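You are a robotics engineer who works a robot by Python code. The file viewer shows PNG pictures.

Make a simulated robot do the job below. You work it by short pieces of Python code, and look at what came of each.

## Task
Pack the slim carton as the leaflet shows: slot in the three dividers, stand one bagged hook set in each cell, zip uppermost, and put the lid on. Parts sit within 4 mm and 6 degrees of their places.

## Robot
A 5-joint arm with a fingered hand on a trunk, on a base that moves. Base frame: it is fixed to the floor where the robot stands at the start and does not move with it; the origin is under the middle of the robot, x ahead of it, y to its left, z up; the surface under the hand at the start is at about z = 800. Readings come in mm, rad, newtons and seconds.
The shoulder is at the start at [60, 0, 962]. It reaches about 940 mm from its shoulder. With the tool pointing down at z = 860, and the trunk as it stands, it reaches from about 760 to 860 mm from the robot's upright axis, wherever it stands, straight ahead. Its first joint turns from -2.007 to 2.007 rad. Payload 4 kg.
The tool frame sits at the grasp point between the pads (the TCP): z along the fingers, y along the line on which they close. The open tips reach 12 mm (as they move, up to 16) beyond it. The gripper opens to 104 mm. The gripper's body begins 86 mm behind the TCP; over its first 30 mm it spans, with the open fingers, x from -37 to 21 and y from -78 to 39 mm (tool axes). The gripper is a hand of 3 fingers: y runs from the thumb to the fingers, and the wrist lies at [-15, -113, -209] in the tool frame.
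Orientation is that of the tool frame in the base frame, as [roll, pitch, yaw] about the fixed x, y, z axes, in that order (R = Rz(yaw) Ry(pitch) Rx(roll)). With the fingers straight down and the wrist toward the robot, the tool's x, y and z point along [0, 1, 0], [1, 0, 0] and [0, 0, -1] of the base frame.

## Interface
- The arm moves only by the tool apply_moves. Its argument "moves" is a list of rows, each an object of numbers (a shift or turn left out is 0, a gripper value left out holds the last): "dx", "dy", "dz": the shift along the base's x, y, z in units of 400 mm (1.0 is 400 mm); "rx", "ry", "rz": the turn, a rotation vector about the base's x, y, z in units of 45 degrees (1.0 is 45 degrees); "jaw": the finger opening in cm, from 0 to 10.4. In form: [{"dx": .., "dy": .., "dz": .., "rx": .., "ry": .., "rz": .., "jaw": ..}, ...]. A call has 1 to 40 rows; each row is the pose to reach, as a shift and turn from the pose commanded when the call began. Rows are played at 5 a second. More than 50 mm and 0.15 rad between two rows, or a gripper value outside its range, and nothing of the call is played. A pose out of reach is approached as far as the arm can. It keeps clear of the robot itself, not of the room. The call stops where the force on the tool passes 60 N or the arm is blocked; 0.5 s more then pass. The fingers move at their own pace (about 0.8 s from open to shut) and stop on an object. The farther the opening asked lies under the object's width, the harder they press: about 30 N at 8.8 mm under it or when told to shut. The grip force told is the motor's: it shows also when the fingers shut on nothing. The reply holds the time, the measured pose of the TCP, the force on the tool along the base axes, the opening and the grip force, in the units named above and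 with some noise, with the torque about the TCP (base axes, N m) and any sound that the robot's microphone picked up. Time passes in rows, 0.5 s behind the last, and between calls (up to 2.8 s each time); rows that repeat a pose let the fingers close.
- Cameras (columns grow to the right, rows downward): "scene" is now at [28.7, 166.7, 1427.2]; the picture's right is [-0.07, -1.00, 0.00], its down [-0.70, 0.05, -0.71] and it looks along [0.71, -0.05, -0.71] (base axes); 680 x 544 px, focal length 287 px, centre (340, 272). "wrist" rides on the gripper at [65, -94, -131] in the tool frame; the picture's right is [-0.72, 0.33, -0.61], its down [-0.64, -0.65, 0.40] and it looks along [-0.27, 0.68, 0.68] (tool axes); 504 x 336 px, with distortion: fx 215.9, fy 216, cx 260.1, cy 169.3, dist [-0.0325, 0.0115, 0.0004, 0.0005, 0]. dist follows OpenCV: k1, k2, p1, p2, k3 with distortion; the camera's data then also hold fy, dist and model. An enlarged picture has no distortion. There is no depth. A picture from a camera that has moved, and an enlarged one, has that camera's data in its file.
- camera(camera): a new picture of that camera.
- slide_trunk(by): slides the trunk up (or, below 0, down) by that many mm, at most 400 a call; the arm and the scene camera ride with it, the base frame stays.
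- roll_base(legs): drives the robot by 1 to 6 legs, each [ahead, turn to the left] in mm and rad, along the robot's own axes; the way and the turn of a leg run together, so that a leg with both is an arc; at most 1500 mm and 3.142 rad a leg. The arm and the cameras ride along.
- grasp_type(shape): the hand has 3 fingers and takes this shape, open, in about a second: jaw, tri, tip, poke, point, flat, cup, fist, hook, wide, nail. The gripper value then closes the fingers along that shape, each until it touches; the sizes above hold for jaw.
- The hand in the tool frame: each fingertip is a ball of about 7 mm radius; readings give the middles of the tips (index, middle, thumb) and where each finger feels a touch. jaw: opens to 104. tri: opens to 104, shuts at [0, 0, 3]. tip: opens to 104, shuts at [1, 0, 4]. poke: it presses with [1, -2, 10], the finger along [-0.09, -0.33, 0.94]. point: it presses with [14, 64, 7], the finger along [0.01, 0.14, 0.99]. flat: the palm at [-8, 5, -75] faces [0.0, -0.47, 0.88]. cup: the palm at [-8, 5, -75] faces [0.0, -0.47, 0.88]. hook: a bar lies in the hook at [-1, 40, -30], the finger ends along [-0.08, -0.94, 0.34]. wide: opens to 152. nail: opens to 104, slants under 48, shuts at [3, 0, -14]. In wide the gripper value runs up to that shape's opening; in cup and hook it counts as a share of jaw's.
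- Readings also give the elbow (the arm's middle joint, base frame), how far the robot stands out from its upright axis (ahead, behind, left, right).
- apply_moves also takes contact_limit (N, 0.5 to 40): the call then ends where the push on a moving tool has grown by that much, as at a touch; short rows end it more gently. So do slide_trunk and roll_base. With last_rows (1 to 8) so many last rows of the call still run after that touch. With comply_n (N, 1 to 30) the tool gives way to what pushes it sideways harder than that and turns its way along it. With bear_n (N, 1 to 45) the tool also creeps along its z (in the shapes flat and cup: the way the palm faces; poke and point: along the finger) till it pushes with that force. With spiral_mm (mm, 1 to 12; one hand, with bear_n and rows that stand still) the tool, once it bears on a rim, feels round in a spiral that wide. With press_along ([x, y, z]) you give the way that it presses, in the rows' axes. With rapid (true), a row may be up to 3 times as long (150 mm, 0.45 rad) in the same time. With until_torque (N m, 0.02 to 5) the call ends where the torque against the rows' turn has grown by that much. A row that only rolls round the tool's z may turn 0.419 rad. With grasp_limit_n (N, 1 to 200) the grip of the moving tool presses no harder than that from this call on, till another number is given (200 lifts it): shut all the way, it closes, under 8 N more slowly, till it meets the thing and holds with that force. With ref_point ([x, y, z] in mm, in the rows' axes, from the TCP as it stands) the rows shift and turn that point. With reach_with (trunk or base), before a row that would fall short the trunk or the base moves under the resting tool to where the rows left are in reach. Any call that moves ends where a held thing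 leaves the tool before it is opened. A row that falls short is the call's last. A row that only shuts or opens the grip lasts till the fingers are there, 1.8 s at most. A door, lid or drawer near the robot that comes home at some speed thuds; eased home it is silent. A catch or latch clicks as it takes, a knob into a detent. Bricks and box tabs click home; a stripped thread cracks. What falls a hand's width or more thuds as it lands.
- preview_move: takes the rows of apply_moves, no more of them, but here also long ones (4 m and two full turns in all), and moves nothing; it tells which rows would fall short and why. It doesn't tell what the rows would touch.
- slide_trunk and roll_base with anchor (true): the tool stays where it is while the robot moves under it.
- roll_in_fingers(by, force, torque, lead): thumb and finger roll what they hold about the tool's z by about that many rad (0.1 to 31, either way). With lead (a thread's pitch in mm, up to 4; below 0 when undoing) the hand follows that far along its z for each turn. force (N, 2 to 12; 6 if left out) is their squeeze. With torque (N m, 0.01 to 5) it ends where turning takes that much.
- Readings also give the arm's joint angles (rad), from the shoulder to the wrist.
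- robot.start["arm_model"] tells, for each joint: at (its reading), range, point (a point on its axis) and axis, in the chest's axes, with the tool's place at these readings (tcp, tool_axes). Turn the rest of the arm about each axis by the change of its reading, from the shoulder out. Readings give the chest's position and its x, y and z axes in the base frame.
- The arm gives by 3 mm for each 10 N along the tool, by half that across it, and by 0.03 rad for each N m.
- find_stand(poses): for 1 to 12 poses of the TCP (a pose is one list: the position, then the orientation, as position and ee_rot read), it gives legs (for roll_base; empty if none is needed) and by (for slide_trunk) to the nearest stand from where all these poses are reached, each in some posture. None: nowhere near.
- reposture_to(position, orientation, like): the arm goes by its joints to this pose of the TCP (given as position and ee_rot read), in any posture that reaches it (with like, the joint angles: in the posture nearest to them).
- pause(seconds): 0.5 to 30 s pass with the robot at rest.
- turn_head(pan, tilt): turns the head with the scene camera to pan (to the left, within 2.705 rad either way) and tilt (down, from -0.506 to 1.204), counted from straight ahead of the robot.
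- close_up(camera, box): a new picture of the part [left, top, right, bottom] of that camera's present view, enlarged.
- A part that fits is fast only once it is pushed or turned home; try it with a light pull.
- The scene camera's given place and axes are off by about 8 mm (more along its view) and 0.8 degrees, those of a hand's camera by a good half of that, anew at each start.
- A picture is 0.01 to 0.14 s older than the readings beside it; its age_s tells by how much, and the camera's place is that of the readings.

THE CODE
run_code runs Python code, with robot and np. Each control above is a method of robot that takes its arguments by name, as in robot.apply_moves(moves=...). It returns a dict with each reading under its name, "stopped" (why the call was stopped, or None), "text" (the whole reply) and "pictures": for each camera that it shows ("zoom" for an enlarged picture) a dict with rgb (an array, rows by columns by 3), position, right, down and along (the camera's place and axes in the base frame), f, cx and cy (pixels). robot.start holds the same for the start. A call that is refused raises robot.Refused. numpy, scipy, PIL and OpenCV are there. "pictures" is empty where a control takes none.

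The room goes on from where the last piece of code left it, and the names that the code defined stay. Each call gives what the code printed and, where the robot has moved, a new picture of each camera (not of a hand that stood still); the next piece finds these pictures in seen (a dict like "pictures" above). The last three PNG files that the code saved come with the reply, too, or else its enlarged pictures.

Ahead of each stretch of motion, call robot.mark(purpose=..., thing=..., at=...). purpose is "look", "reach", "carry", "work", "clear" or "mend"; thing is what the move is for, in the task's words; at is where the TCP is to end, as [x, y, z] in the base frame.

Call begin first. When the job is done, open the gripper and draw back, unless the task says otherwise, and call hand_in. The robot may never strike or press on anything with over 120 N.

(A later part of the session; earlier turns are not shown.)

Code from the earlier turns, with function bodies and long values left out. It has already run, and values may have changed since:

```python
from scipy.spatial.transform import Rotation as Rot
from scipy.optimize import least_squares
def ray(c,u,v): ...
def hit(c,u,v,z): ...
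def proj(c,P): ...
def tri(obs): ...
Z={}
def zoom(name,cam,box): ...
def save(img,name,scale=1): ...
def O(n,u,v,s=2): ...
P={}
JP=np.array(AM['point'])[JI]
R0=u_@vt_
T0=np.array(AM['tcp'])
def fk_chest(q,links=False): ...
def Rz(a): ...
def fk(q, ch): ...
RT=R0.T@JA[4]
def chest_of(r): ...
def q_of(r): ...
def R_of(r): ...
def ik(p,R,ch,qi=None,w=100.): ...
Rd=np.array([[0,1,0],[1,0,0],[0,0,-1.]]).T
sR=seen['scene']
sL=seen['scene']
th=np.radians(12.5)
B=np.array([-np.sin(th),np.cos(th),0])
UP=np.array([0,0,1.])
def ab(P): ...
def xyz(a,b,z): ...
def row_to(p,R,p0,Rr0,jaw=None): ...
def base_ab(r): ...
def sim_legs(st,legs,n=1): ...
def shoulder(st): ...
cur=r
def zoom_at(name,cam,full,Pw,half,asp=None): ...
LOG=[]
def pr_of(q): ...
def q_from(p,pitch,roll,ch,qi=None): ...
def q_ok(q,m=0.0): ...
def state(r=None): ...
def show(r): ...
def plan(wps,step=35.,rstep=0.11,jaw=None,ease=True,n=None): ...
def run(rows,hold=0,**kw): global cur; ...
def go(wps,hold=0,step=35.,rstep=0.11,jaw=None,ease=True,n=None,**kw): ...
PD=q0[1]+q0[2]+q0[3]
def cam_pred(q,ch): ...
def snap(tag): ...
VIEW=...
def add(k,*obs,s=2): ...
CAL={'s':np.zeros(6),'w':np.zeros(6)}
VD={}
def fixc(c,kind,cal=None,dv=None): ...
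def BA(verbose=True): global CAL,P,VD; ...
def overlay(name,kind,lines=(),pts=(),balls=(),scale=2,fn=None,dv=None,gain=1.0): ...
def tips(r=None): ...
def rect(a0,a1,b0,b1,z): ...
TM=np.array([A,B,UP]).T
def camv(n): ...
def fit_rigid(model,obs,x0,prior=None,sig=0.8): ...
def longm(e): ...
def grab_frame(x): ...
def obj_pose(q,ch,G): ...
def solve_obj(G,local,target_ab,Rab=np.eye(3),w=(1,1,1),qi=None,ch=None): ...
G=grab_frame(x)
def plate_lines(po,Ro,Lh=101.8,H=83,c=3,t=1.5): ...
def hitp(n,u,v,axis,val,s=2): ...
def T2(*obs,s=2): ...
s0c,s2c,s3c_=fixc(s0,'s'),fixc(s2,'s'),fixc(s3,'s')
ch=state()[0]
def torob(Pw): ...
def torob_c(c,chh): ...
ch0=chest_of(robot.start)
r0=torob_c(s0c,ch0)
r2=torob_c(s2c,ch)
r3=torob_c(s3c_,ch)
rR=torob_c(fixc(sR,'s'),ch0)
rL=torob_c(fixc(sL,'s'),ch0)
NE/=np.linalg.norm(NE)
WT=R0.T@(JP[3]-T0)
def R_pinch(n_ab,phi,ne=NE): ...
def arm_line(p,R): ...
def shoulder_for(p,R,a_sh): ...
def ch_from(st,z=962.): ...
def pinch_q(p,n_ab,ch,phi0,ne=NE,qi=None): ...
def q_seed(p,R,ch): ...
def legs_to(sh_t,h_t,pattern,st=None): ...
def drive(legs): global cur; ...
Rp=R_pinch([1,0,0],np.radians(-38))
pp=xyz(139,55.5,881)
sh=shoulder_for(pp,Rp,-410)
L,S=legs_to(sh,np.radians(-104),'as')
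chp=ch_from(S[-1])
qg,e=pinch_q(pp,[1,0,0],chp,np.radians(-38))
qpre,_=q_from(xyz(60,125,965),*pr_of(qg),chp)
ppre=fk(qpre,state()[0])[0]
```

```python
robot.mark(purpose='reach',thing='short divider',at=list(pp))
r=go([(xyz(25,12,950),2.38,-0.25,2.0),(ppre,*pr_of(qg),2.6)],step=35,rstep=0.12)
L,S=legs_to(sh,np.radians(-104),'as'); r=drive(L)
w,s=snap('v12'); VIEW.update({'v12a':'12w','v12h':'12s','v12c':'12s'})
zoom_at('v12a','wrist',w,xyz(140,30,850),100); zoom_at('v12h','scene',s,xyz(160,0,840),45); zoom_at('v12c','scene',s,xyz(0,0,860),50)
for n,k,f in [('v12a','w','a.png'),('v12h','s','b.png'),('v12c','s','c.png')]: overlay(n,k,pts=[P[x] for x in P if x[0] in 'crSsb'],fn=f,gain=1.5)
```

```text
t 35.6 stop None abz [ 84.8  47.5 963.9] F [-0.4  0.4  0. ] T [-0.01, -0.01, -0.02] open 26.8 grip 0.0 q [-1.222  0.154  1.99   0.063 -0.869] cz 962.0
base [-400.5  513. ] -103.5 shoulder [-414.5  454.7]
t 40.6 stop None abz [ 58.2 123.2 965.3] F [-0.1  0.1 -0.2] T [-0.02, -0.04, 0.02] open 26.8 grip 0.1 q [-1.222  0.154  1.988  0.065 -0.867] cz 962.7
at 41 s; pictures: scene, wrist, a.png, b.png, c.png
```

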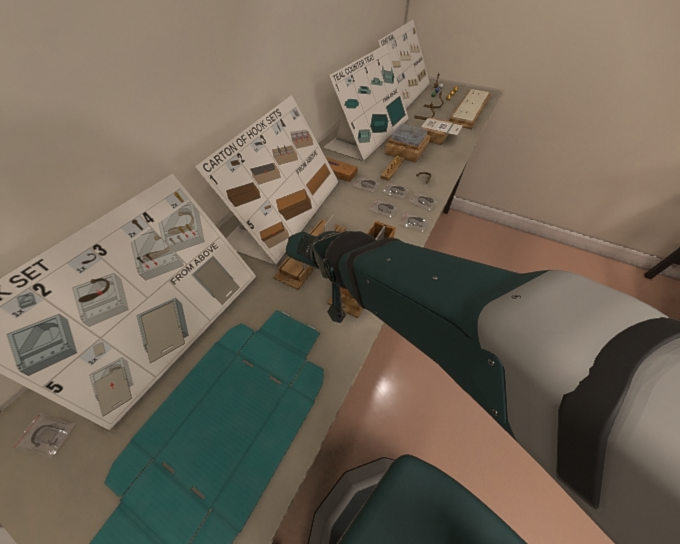

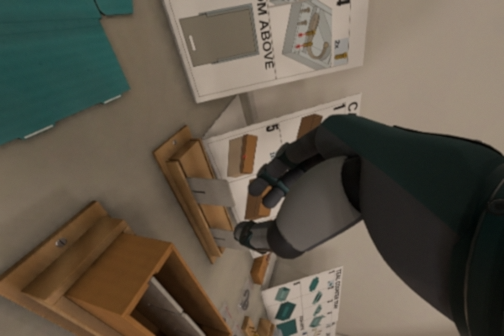

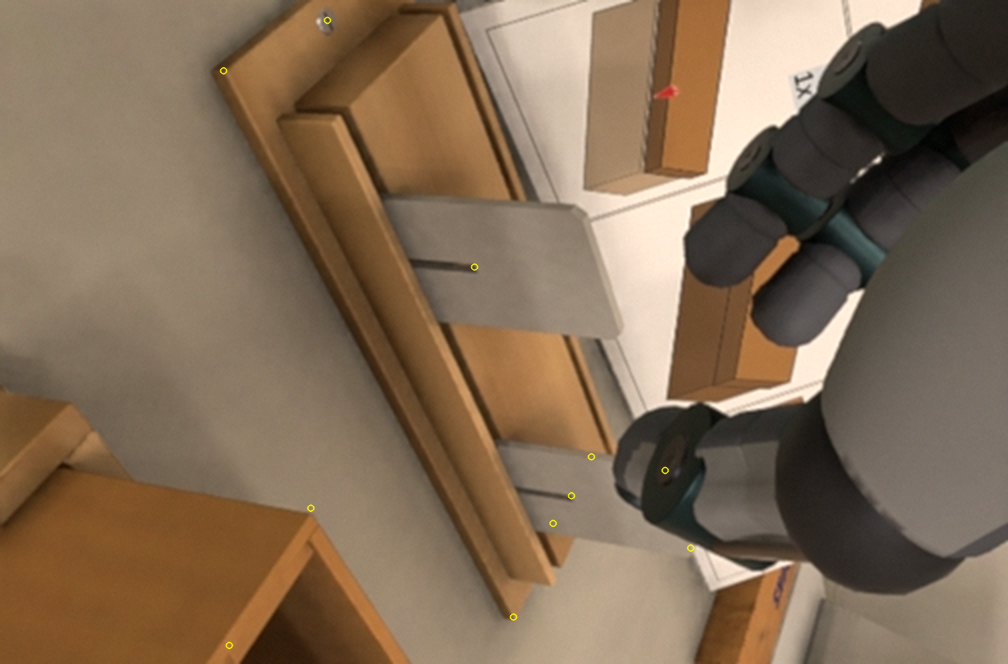

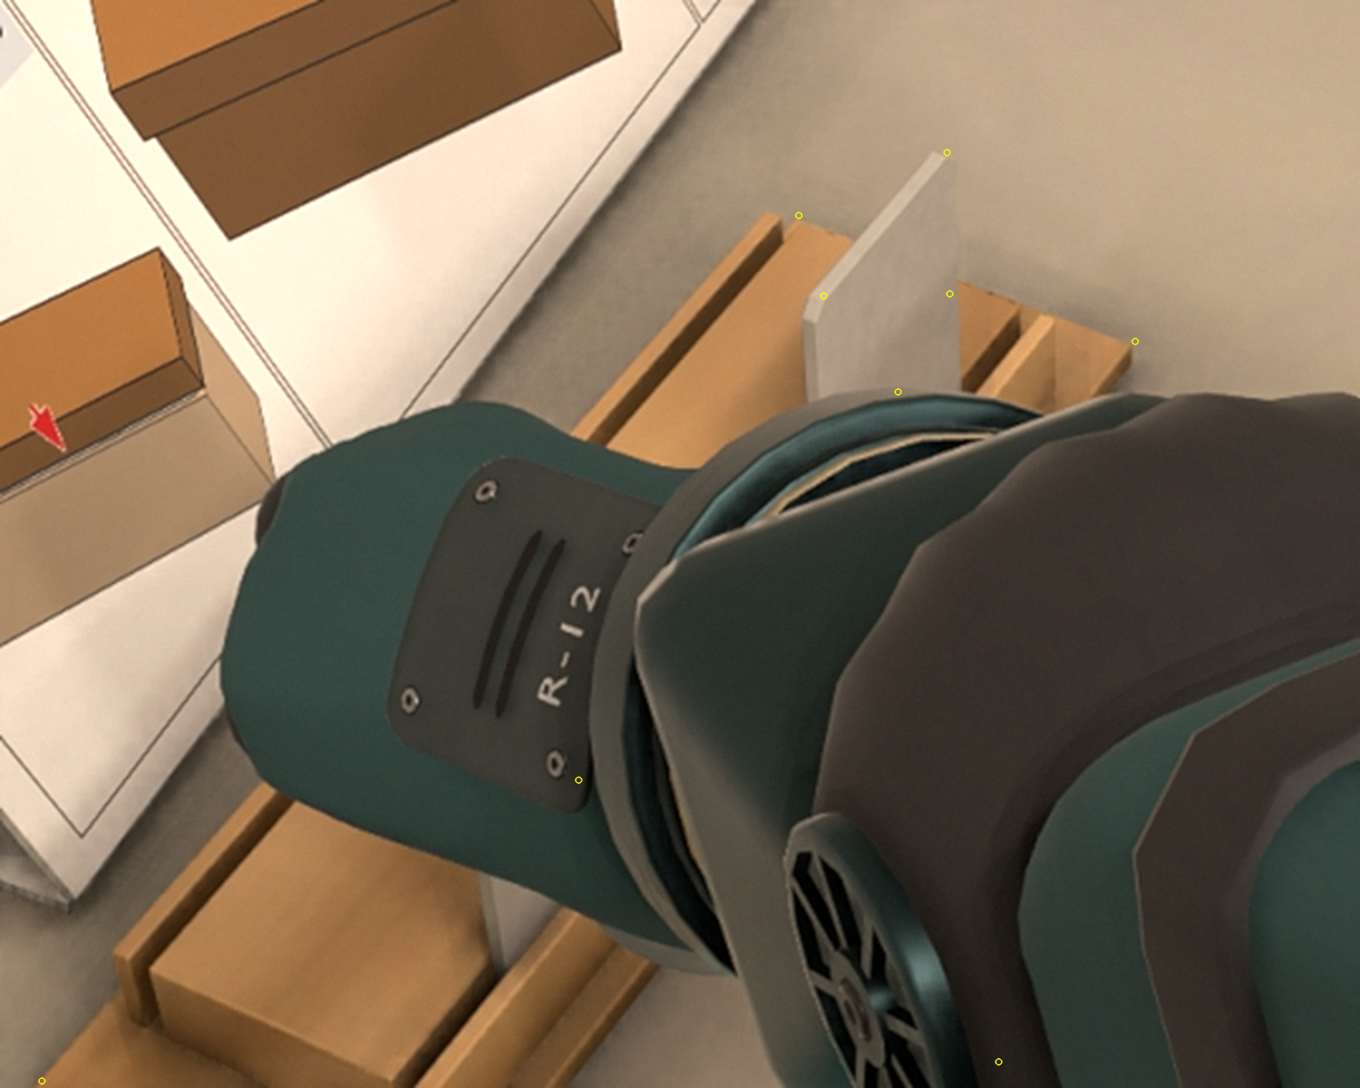

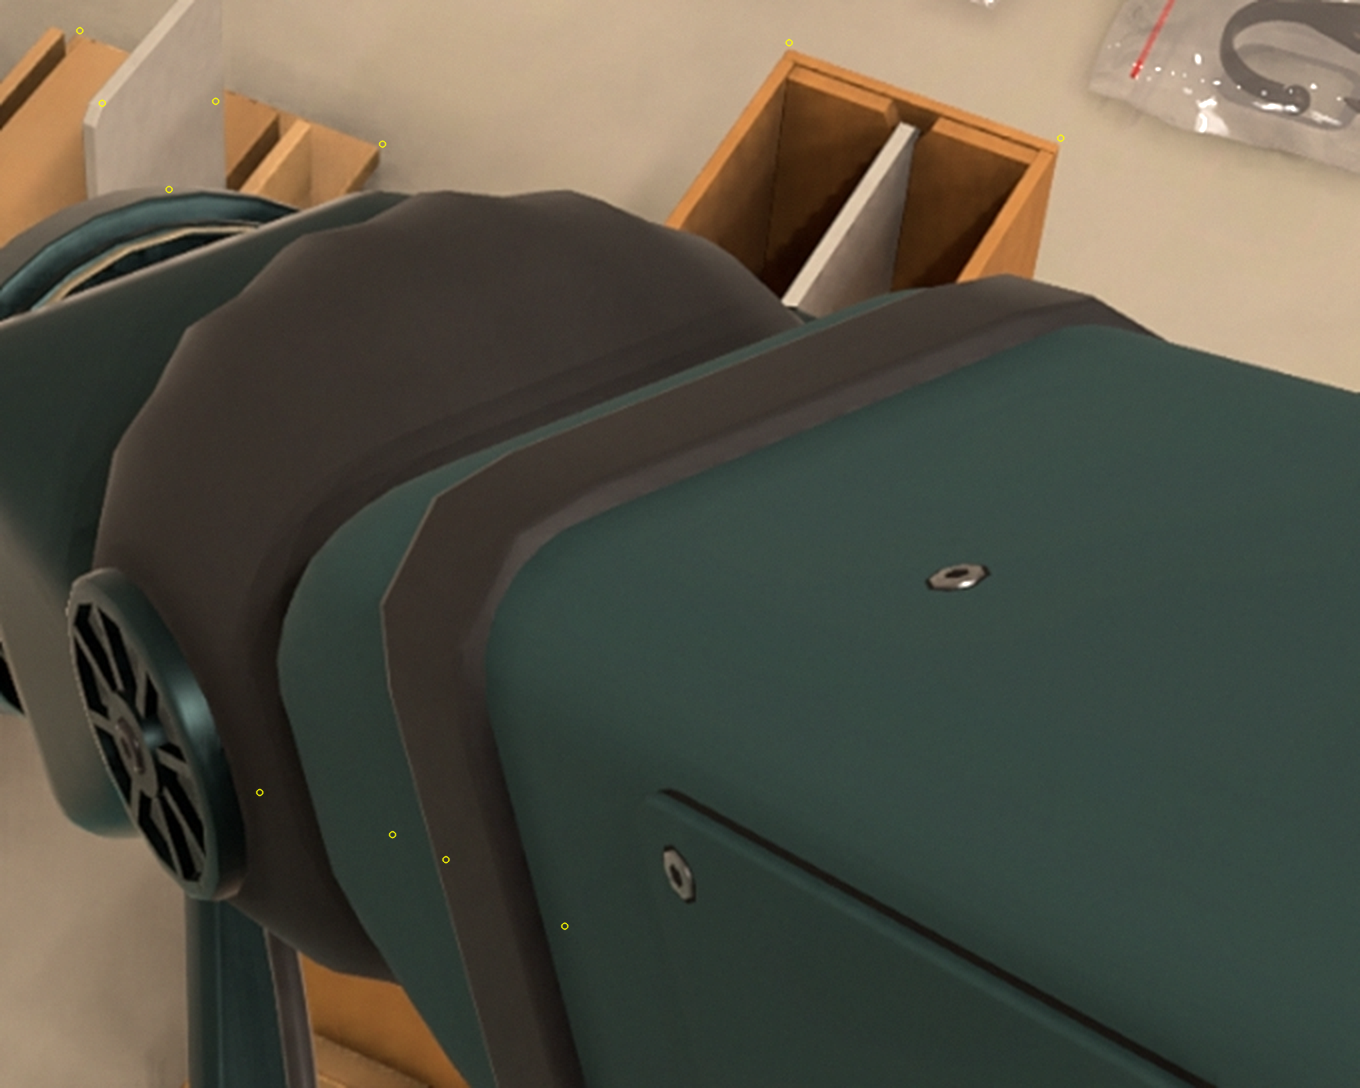

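```python
add('rackscrewL',('v12a',325,21)); add('rack_nearL',('v12a',221,69)); add('rack_nearR',('v12a',514,617),('v12h',1132,347),('v12c',379,149)); add('S1_slot',('v12a',474,267)); add('S2_slot',('v12a',571,496))
add('S2_topRf',('v12h',944,157)); add('S2_topLf',('v12h',819,301),('v12c',98,107)); add('lf_boxbot',('v12h',621,48)); add('lf_5fr',('v12h',182,358)); add('lf_6fl',('v12h',110,91)); add('B1_zL',('v12c',1134,78)); add('B1_ball',('v12c',1294,99))
BA(False); print(CAL,VD['12w'],VD['12s'])
for k in ['S1_slot','S2_slot','S2_topLf','S2_topRf','c_farL','c_nearR','B1_zL','B1_ball','rack_nearL','lid_nlb']: print(k,ab(P[k]).round(1))
VIEW.update({'v12lone':'12s','v12b':'12s','v12wb':'12w'})
zoom_at('v12lone','scene',s,xyz(348,640,810),50); save(Z['v12lone']['rgb'],'a.png',2)
zoom_at('v12b','scene',s,xyz(80,-320,810),45); save(Z['v12b']['rgb'],'b.png',2)
zoom_at('v12wb','wrist',w,xyz(160,-330,810),42); overlay('v12wb','w',fn='c.png',gain=1.5)
```

```text
big: [('rackscrewR', 's_rack', array([-1.6,  0.1])), ('L_slot2', 'w_rack', array([-1.6, -0.1])), ('S2_topLf', 'w_rack', array([2.1, 0.4])), ('L_topRf', 'w_rack', array([ 1.6, -0.1])), ('lid_nlt', 'v4l', array([-0.2, -1.7]))]
{'s': array([ 3.026, -4.738, 11.85 ,  0.   ,  0.002,  0.011]), 'w': array([ 1.08 ,  3.098, -3.883,  0.005,  0.001,  0.001])} [ 0.093 -0.008  0.125 -0.     0.     0.001] [ 0.143 -0.145  0.091  0.001  0.    -0.   ]
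S1_slot [137.5  55.4 848.6]
S2_slot [137.4 -54.3 848.6]
S2_topLf [138.4 -32.4 889.5]
S2_topRf [138.1 -76.1 889.4]
c_farL [ 25.3 106.3 896.6]
c_nearR [ -31.9 -104.8  896.6]
B1_zL [ -15.3 -224.1  812.4]
B1_ball [ -49.4 -236.9  810.3]
rack_nearL [127.4 130.  805.1]
lid_nlb [ 227.4 -348.7  804. ]
at 41 s; pictures: a.png, b.png, c.png
```

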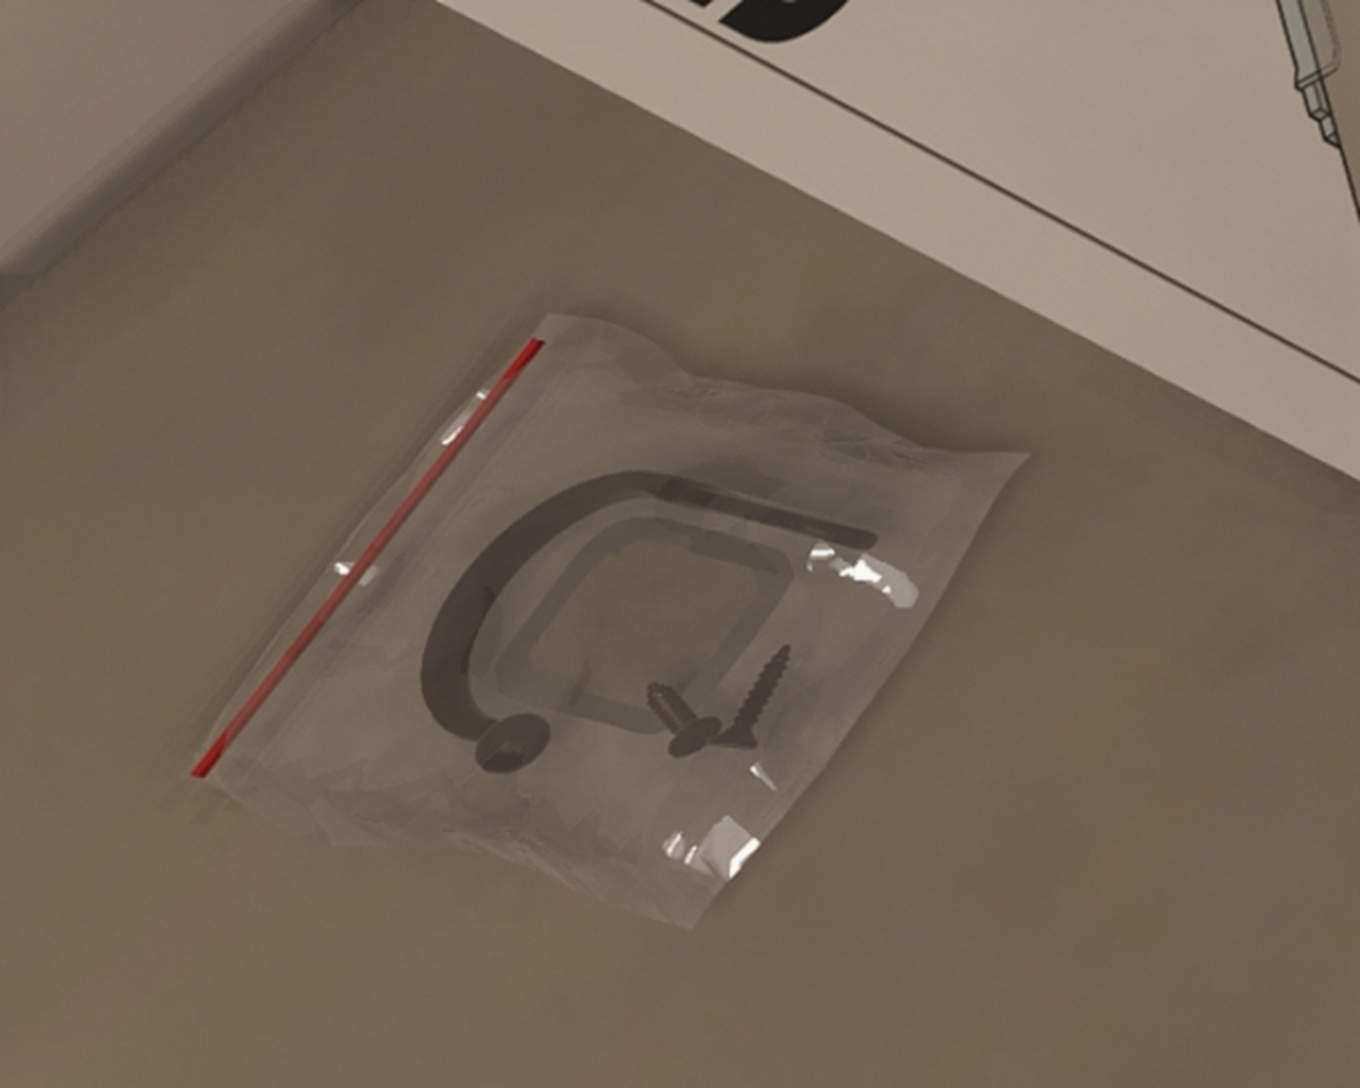

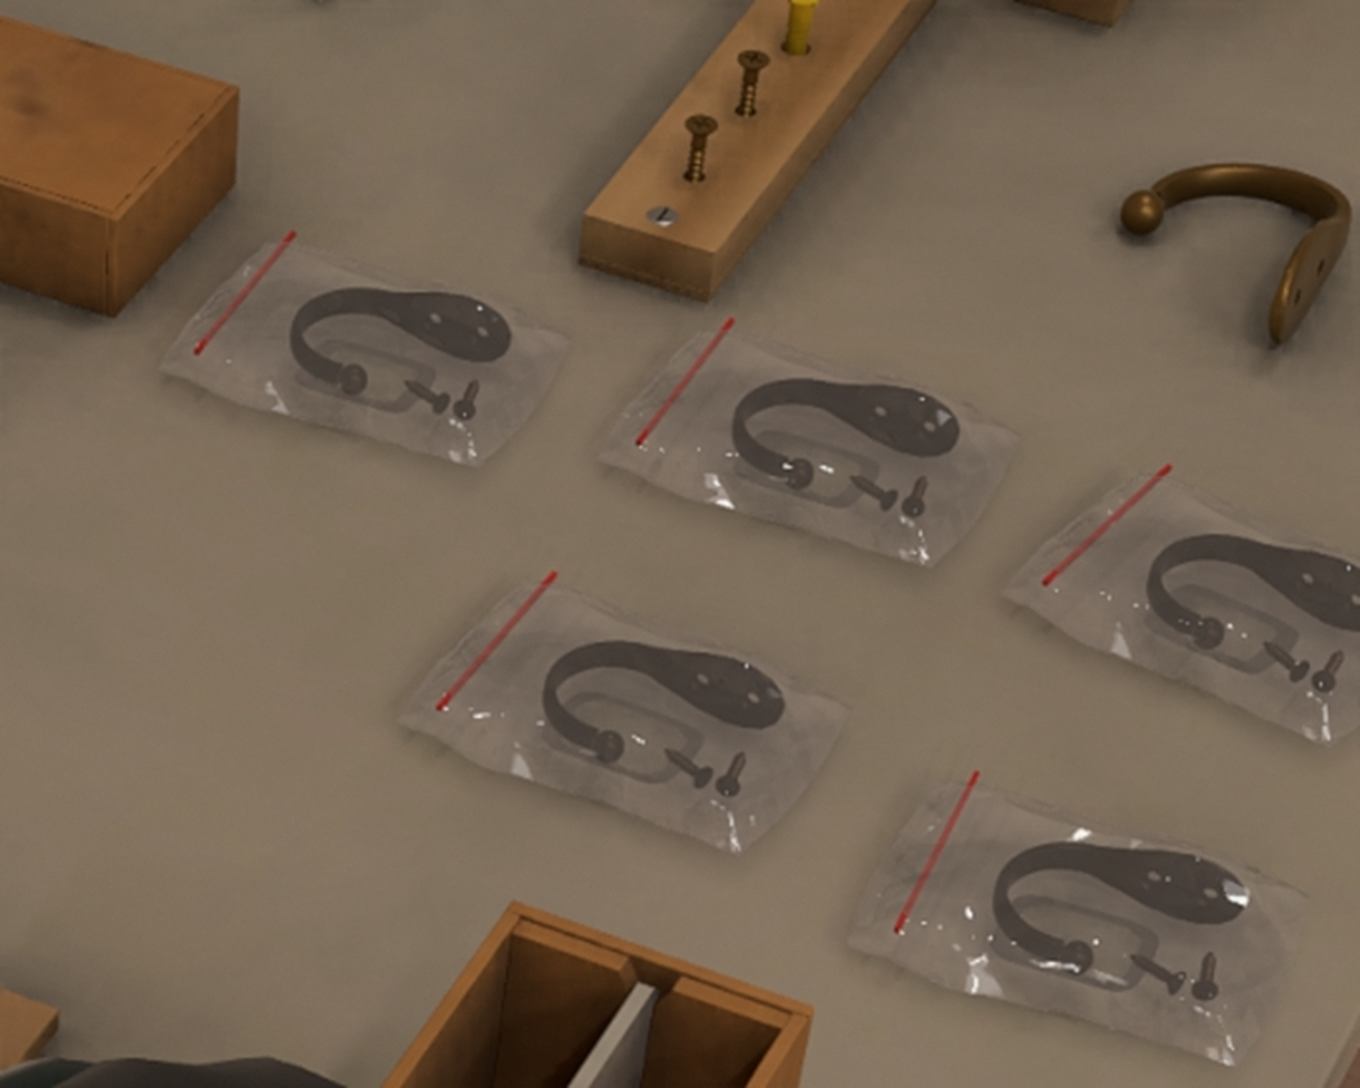

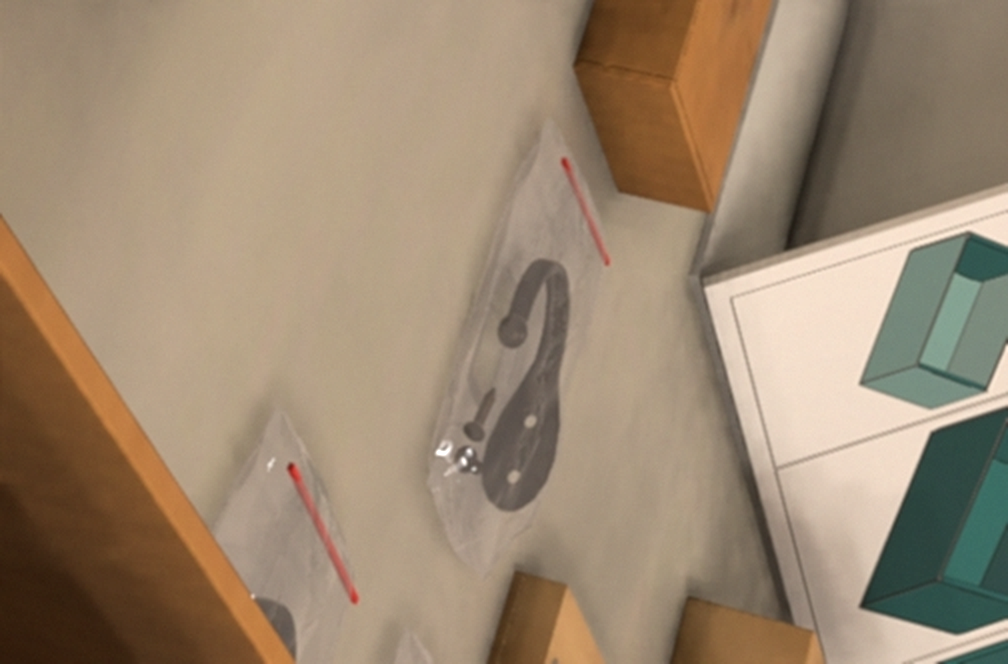

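```python
ch=state()[0]; pp=xyz(141,55.4,880.5)
qg,e=pinch_q(pp,[1,0,0],ch,np.radians(-38)); print(qg,e,np.degrees(np.arcsin(fk(qg,ch)[1][:,2]@B)))
pr=pr_of(qg)
r=go([(xyz(136,74,922),*pr),(xyz(141,62,895),*pr),(pp,*pr)],step=22)
w,s=snap('v13'); T=tips(); print([ab(t).round(1) for t in T])
zoom_at('v13a','wrist',w,xyz(140,55,870),60); overlay('v13a','w',pts=[P['S1_slot']],balls=[(t,7) for t in T],fn='a.png',gain=1.5)
```

```text
[-1.207  0.554  1.659  0.003 -0.849] 1.614262722471262e-13 -36.74712853811153
t 42.6 stop None abz [142.3  54.6 880.3] F [-0.5  0.1 -0.9] T [0.0, -0.02, -0.04] open 26.8 grip 0.1 q [-1.208  0.553  1.656  0.007 -0.85 ] cz 962.7
[array([162.7,  58.3, 874.7]), array([162.7,  44.9, 884.7]), array([122.1,  51.9, 877.3])]
at 43 s; pictures: scene, wrist, a.png
```

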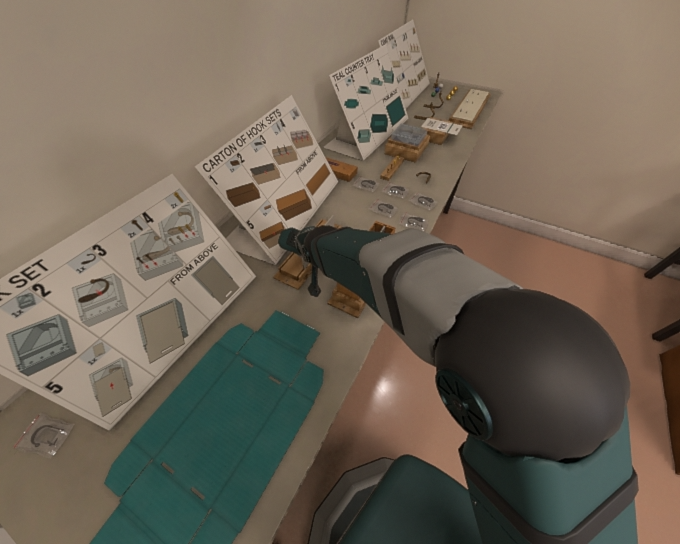

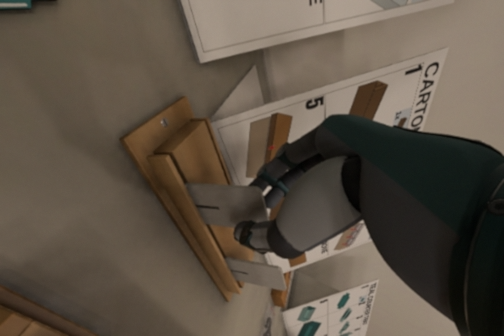

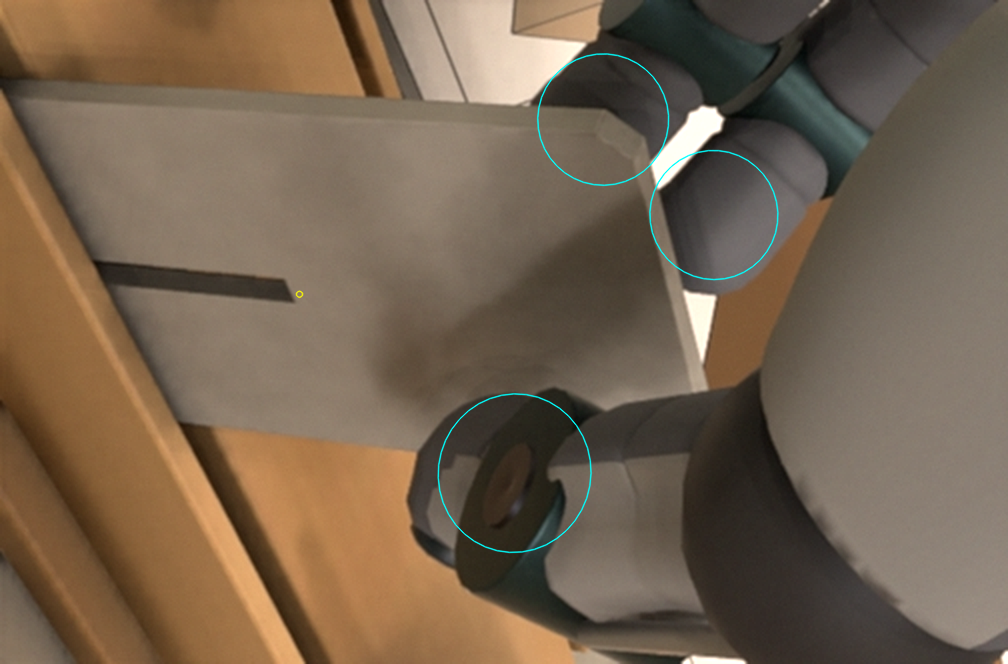

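```python
r=go([(xyz(141,55.4,879.5),*pr,0)],n=1,hold=3)
robot.mark(purpose='carry',thing='short divider',at=list(xyz(-3.6,34.3,915)))
r=go([(xyz(141,55.4,910),*pr),(xyz(132,62,965),*pr),(xyz(90,95,1000),*pr)],step=28,hold=1)
w,s=snap('v14'); VIEW.update({'v14a':'14w','v14h':'14s'})
p=np.array(cur['position'])
zoom_at('v14a','wrist',w,p+[0,0,-32],85); overlay('v14a','w',fn='a.png',gain=1.5)
zoom_at('v14h','scene',s,p+[0,0,-32],45); overlay('v14h','s',fn='b.png',gain=1.5)
```

```text
t 43.9 stop None abz [141.7  54.8 879.2] F [-0.1  0.4  1.3] T [0.03, 0.0, 0.0] open 0.2 grip 10.6 q [-1.208  0.557  1.656  0.003 -0.852] cz 962.8
    mean force: [0.05, 0.05, -0.07]
    touch: [[6.7, 0.6, 4.3], [-12.4, -1.1, 5.0], [-0.1, -2.8, 5.0]]
t 45.8 stop None abz [ 90.7  94.9 998.6] F [ 0.5 -0.6  0.8] T [0.0, 0.0, -0.03] open 0.7 grip 13.6 q [-1.213  0.23   1.775  0.208 -0.848] cz 962.7
    touch: [[5.9, 1.4, 2.4], [-11.2, 0.4, 4.5], [0.3, -2.2, 3.5]]
at 46 s; pictures: scene, wrist, a.png, b.png
```

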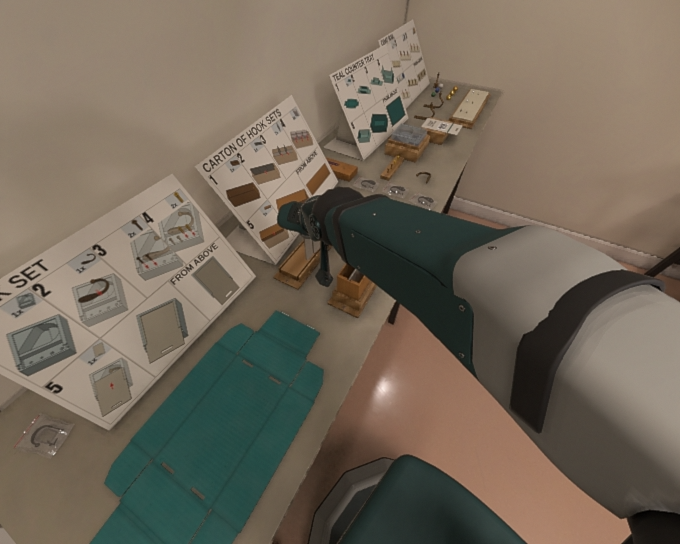

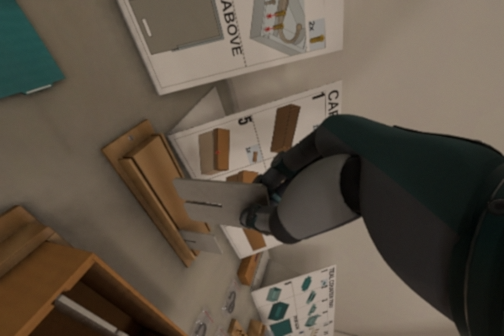

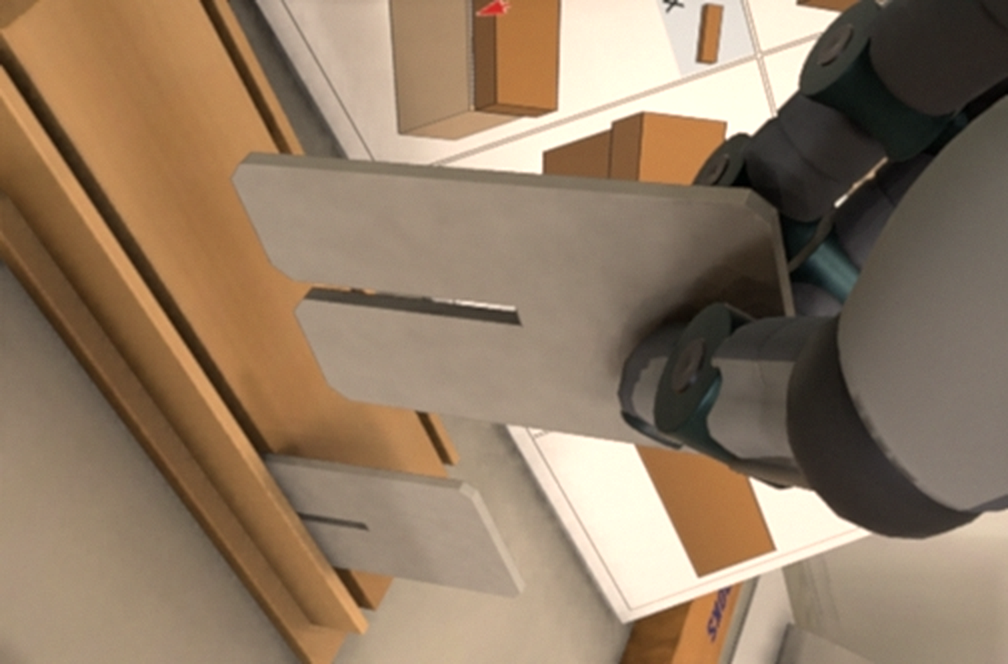

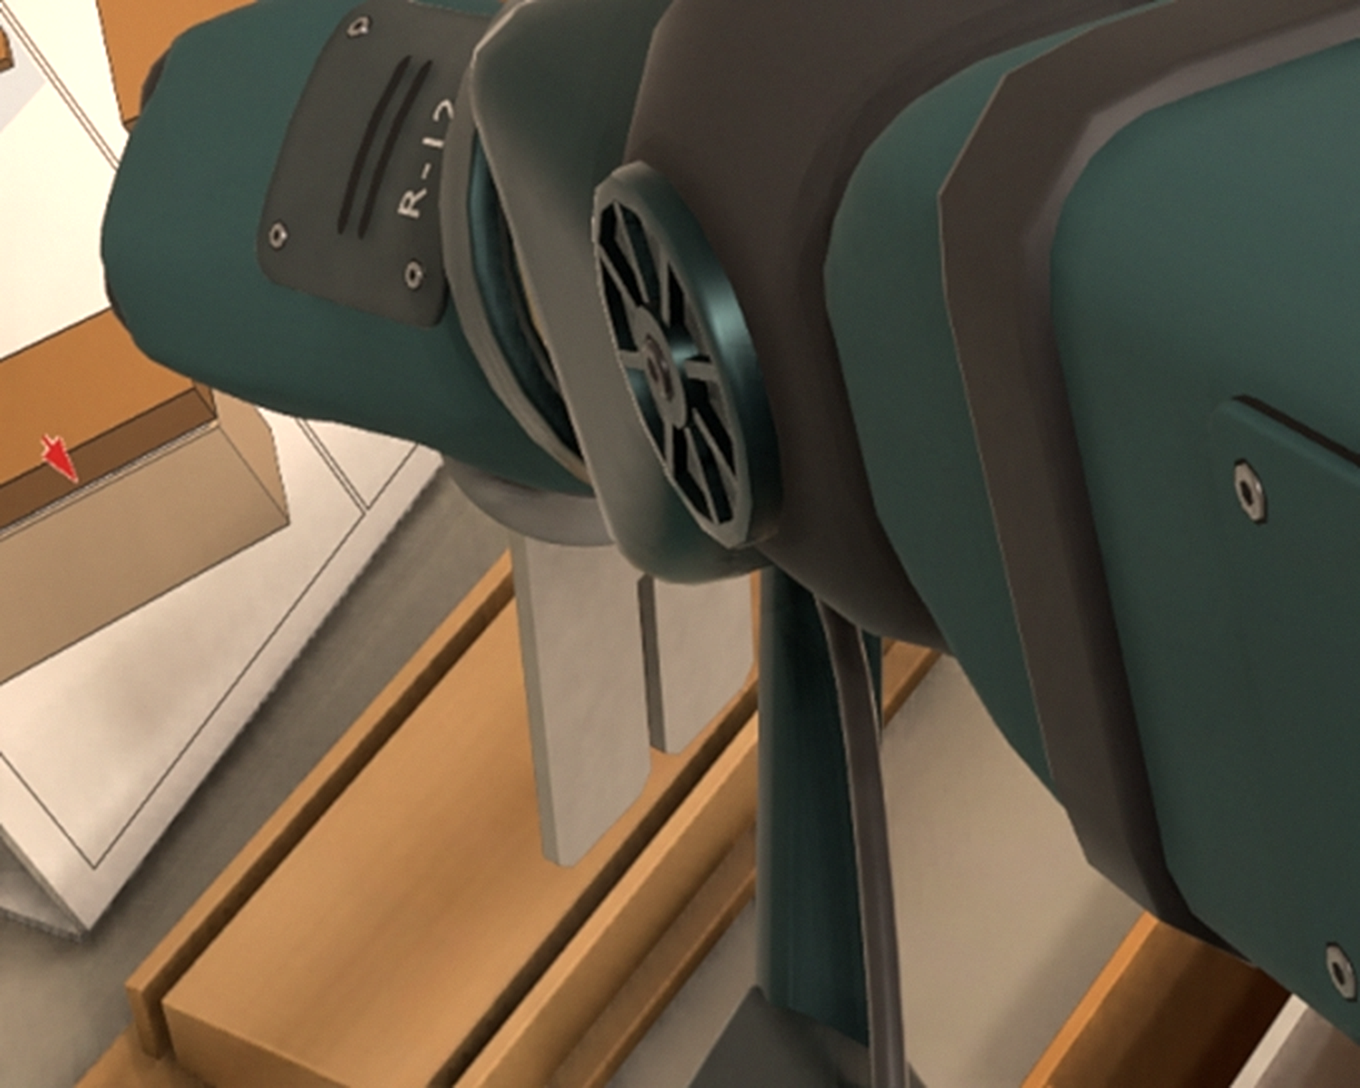

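```python
def shortm(e=None):
    w_=24.85;H=83;c=3
    return dict(slot=(-1.5,0,-40.9),bL=(-1.5,w_-c,-H),sL=(-1.5,w_,-H+c),uL=(-1.5,w_,-c),tL=(-1.5,w_-c,0),bR=(-1.5,-w_+c,-H),sR=(-1.5,-w_,-H+c),uR=(-1.5,-w_,-c),tR=(-1.5,-w_+c,0),mL=(-1.5,4.9,-H),mR=(-1.5,-4.9,-H))
def ob(**kw): return {k:[(n,u/2,v/2) for n,u,v in o] for k,o in kw.items()}
o_=ob(slot=[('v14a',519,316),('v14h',646,579)],bL=[('v14a',233,178),('v14h',574,866)],sL=[('v14a',247,162),('v14h',557,863)],uL=[('v14a',743,202)],tL=[('v14a',769,222)],bR=[('v14a',330,386)],sR=[('v14a',351,400),('v14h',754,664)],mL=[('v14a',272,264),('v14h',643,791)],mR=[('v14a',296,310),('v14h',680,753)])
x,sd,Wp,e=fit_rigid(shortm,o_,[90,95,1009,0,0,0]); print(x,np.degrees(x[3:]),sd,e.round(1),ab(state()[2]))
G=grab_frame(x); print(G)
def tool_for(G,po_ab,Ro_ab):
    Ro=TM@Ro_ab; R=Ro@G[1].T; return xyz(*po_ab)-R@G[0],R
pq,Rq=tool_for(G,[-3.4,34.2,925],Rz(np.pi/2)); print(ab(pq),np.degrees(arm_line(pq,Rq)[1]),shoulder_for(pq,Rq,-375))
for h in [-35,-40,-45]:
    L,S=legs_to(shoulder_for(pq,Rq,-378),np.radians(h),(120,120)); print(np.round(L,2),np.round(S,2),ik(pq,Rq,ch_from(S[-1]),q_seed(pq,Rq,ch_from(S[-1]))))
```

```text
[  84.635   99.902 1014.658    0.017   -0.041   -0.065] [ 0.973 -2.371 -3.751] [0.89  0.758 0.473 0.004 0.008 0.007] [ 0.5  0.1  3.2 -4.  -2.2 -3.8  0.  -1.6 -4.9 -3.5  1.8 -0.3 -0.3 -0.6  0.2  0.3 -0.1 -0.8 -0.1 -0.   2.3 -4.6 -0.6 -2.1 -0.1 -0.2 -1.3 -1.2  0.8 -1.7] [  89.335   94.449 1000.73 ]
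(array([ -3.995,  -3.54 , -14.742]), array([[-0.079,  0.787, -0.612],
       [ 0.993,  0.116,  0.02 ],
       [ 0.087, -0.607, -0.79 ]]))
[  1.99   38.676 910.974] 58.118378336095866 [-375.    -533.331]
[[120.     0.16]
 [796.36   0.  ]
 [120.     1.03]] [[-418.75  394.16   -1.64]
 [-476.41 -400.11   -1.64]
 [-427.15 -503.74   -0.61]] (array([-1.625,  0.532,  1.585,  0.121, -0.894]), np.float64(0.00030740280664843606), np.float64(2.7876053227360652e-05))
[[120.     0.17]
 [789.     0.  ]
 [120.     0.94]] [[-418.3   394.1    -1.64]
 [-469.42 -393.24   -1.64]
 [-423.96 -499.59   -0.7 ]] (array([-1.712,  0.532,  1.585,  0.121, -0.894]), np.float64(0.00047810487226968365), np.float64(4.335567022732804e-05))
[[120.     0.18]
 [782.18   0.  ]
 [120.     0.84]] [[-417.8   394.04   -1.63]
 [-461.95 -386.89   -1.63]
 [-420.43 -495.73   -0.79]] (array([-1.8  ,  0.532,  1.585,  0.121, -0.894]), np.float64(0.0006466957276971149), np.float64(5.8643669274874576e-05))
at 46 s; pictures: none, as the robot has not moved
```

```python
SD=[24.85,83,40.9,3,4.9]
def shortm(e=None):
    w_,H,sl,c,m=SD if e is None or len(e)==0 else e
    return dict(slot=(-1.5,0,-sl),bL=(-1.5,w_-c,-H),sL=(-1.5,w_,-H+c),uL=(-1.5,w_,-c),tL=(-1.5,w_-c,0),bR=(-1.5,-w_+c,-H),sR=(-1.5,-w_,-H+c),uR=(-1.5,-w_,-c),tR=(-1.5,-w_+c,0),mL=(-1.5,m,-H),mR=(-1.5,-m,-H))
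x,sd,Wp,e=fit_rigid(shortm,o_,[90,95,1009,0,0,0]+SD,prior=lambda x:[(x[6]-24.85)/0.3,(x[7]-83)/2,(x[8]-40.9)/0.5,(x[9]-3)/0.3,(x[10]-4.9)/1]); print(x,np.degrees(x[3:6]),sd,e.round(1))
def short_lines(x,sdim=None):
    w_,H,sl,c,m=SD if sdim is None else sdim
    R=Rot.from_rotvec(x[3:6]).as_matrix(); g=m-c
    pl=[(w_-c,0),(w_,-c),(w_,-H+c),(w_-c,-H),(m,-H),(g,-H+c),(g,-sl),(-g,-sl),(-g,-H+c),(-m,-H),(-w_+c,-H),(-w_,-H+c),(-w_,-c),(-w_+c,0),(w_-c,0)]
    return [[xyz(*(x[:3]+R@np.array([-1.5,y,z]))) for y,z in pl]]
overlay('v14a','w',lines=short_lines(x,x[6:]),pts=[P[k] for k in ['S2_slot','S2_topLf','S2_topRf','rack_nearR','lf_5fr','lf_6fl','lf_rectBR']],fn='a.png',gain=1.5); overlay('v14h','s',lines=short_lines(x,x[6:]),pts=[P[k] for k in ['rack_farL','lf_5fr']],fn='b.png',gain=1.5)
```

```text
[  83.427  101.412 1015.058    0.02    -0.04    -0.075   24.238   81.313   40.573    2.864    4.681] [ 1.128 -2.29  -4.291] [1.501 1.526 0.979 0.019 0.019 0.015 0.451 1.257 0.465 0.148 0.23 ] [-0.8 -0.3  3.8 -0.6 -0.5 -4.   0.6 -2.1 -3.2 -3.5  2.5 -0.8  0.1 -0.4  0.1  0.1  0.  -0.9 -0.3 -0.4  2.3 -2.2  0.6 -2.1  0.5 -0.  -0.7 -1.7  0.9 -0.5 -1.6
 -0.7 -0.5 -0.4 -0.2]
at 46 s; pictures: a.png, b.png
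```

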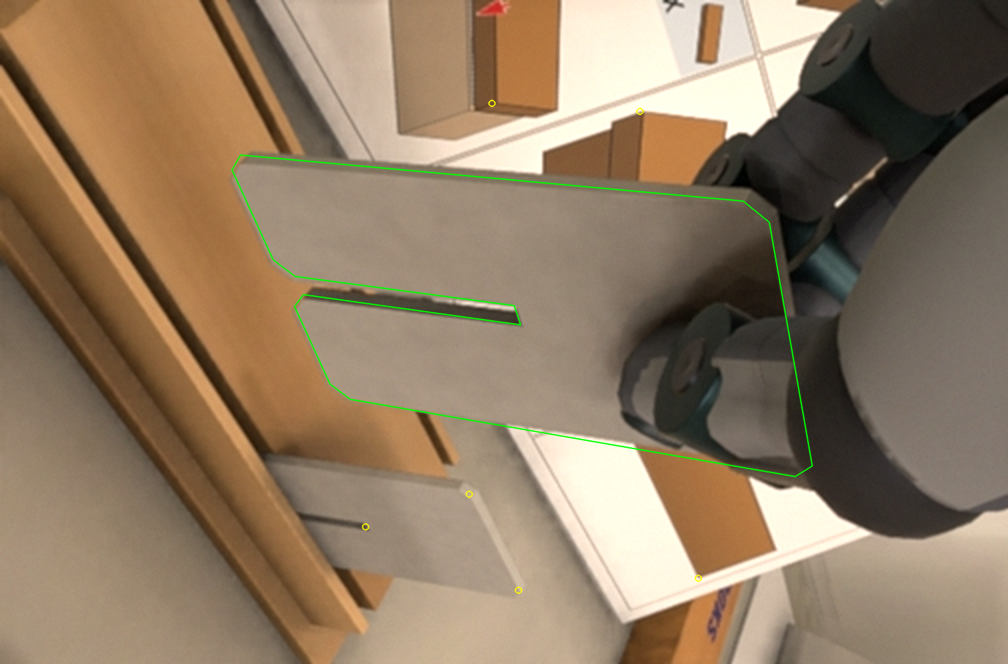

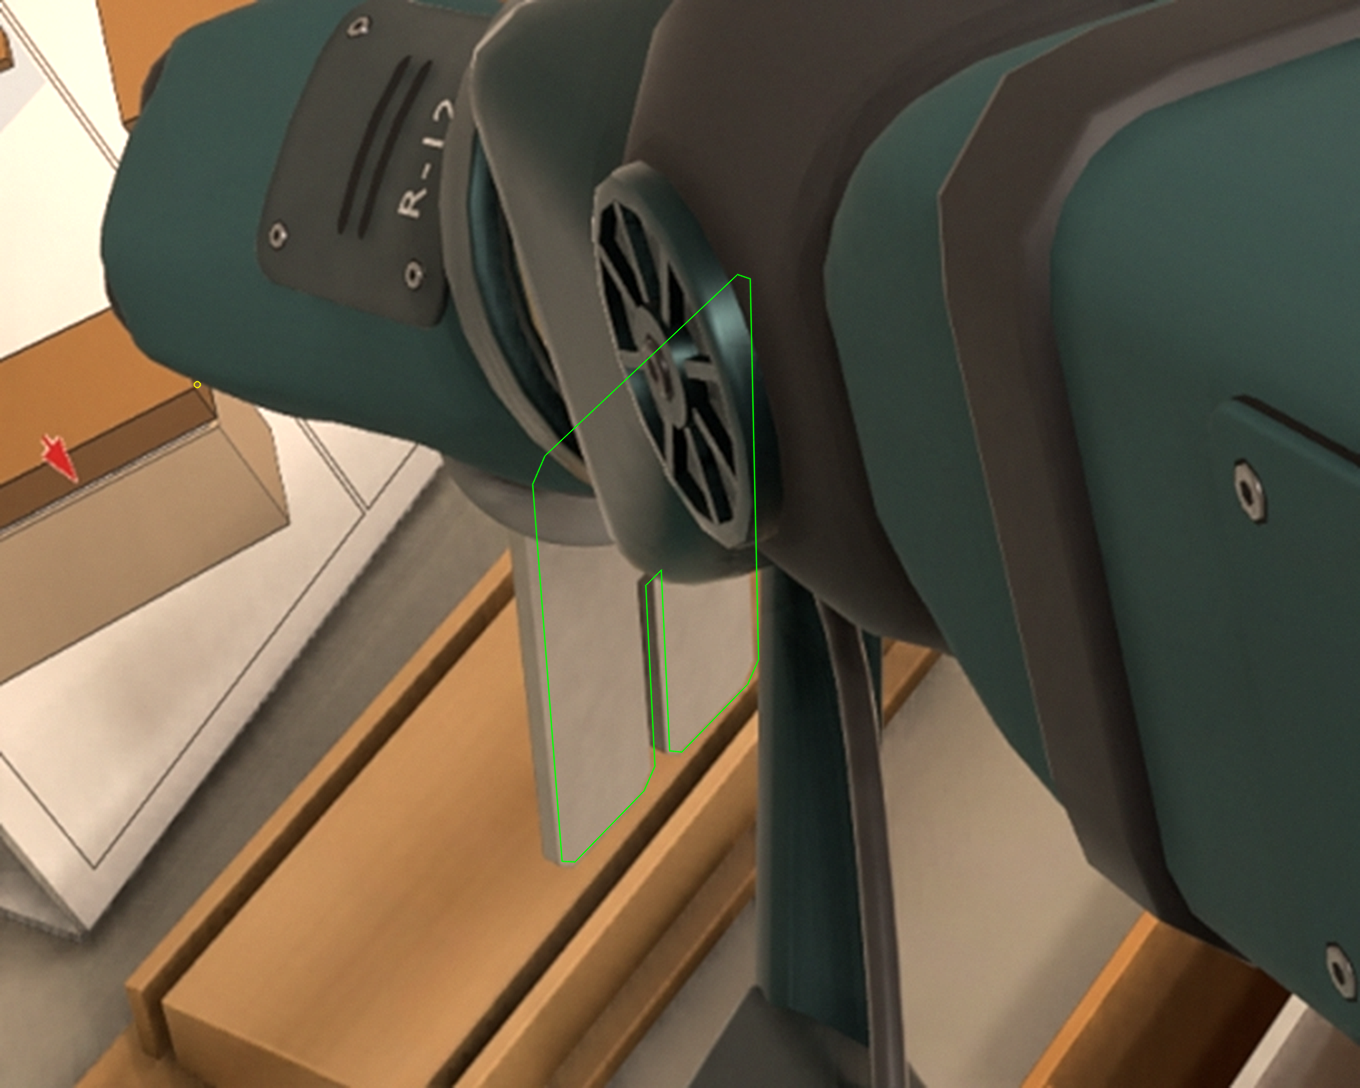

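```python
def cam_in_tool(n,r):
    c=fixc(Z[n],'w'); R=R_of(r); p=np.array(r['position']); o=dict(c); o['position']=R.T@(c['position']-p)
    for k in ['right','down','along']: o[k]=R.T@c[k]
    return o
def fit_hand(model,obs,r,G0,ex0=(),prior=None,sig=0.8):
    cams={n:cam_in_tool(n,r) for k in obs for n,_,_ in obs[k] if VIEW[n][-1]=='w'}
    camw={n:camv(n) for k in obs for n,_,_ in obs[k] if VIEW[n][-1]=='s'}
    Rr=R_of(r); pr_=np.array(r['position'])
    def Gx(x): return x[:3],Rot.from_rotvec(x[3:6]).as_matrix()@G0[1]
    def res(x):
        p,R=Gx(x); m=model(x[9:]); o=[]
        for k in obs:
            X=p+R@np.array(m[k])
            for n,u,v in obs[k]:
                o+=list(((proj(cams[n],X) if n in cams else proj(camw[n],pr_+Rr@X+x[6:9]))[0]-[u,v])/sig)
        o+=list(x[6:9]/1.2)
        if prior: o+=list(prior(p,R,x[9:]))
        return np.array(o)
    s=least_squares(res,np.r_[G0[0],0,0,0,0,0,0,ex0],x_scale='jac'); sd=np.sqrt(np.diag(np.linalg.pinv(s.jac.T@s.jac)))
    return Gx(s.x),s.x[6:],sd,res(s.x)*sig
tp=np.array([-2,-0.7,3.5])
Gs,ex,sd,e=fit_hand(shortm,o_,cur,G,SD,prior=lambda p,R,e:[(tp-p)@R[:,0]/0.4,(e[0]-24.85)/0.5,(e[1]-83)/2,(e[2]-40.9)/0.5,(e[3]-3)/0.3,(e[4]-4.9)/1])
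print(Gs,ex,sd,e.round(1))
def world_x(G,r=None):
    r=cur if r is None else r
    R=R_of(r); return np.r_[ab(np.array(r['position'])+R@G[0]),Rot.from_matrix(TM.T@R@G[1]).as_rotvec()]
x=world_x(Gs); print(x,np.degrees(x[3:]))
overlay('v14a','w',lines=short_lines(x,ex[3:]),fn='a.png',gain=1.5)
```

```text
(array([ -7.827,   0.242, -10.202]), array([[-0.046,  0.771, -0.635],
       [ 0.992,  0.111,  0.063],
       [ 0.119, -0.627, -0.77 ]])) [-0.218  0.997 -1.743 24.886 81.744 41.288  2.994  4.837] [0.248 0.36  0.519 0.004 0.01  0.011 0.616 0.519 0.882 0.18  0.854 0.372 0.115 0.148] [-1.1 -0.7 -0.7 -1.7  1.3 -0.4 -0.3 -0.5 -0.9  0.1  1.3  0.3 -0.  -0.  -0.2  0.1 -0.2 -0.2 -0.3  0.1  0.7 -1.   1.5  0.3 -0.6  1.7 -0.1  0.2 -0.2  1.1 -0.1
  0.7 -1.2  0.9  0.1 -0.5  0.6 -0.  -0.1]
[  90.166   94.764 1011.449    0.045    0.006   -0.058] [ 2.595  0.344 -3.342]
at 46 s; pictures: a.png
```

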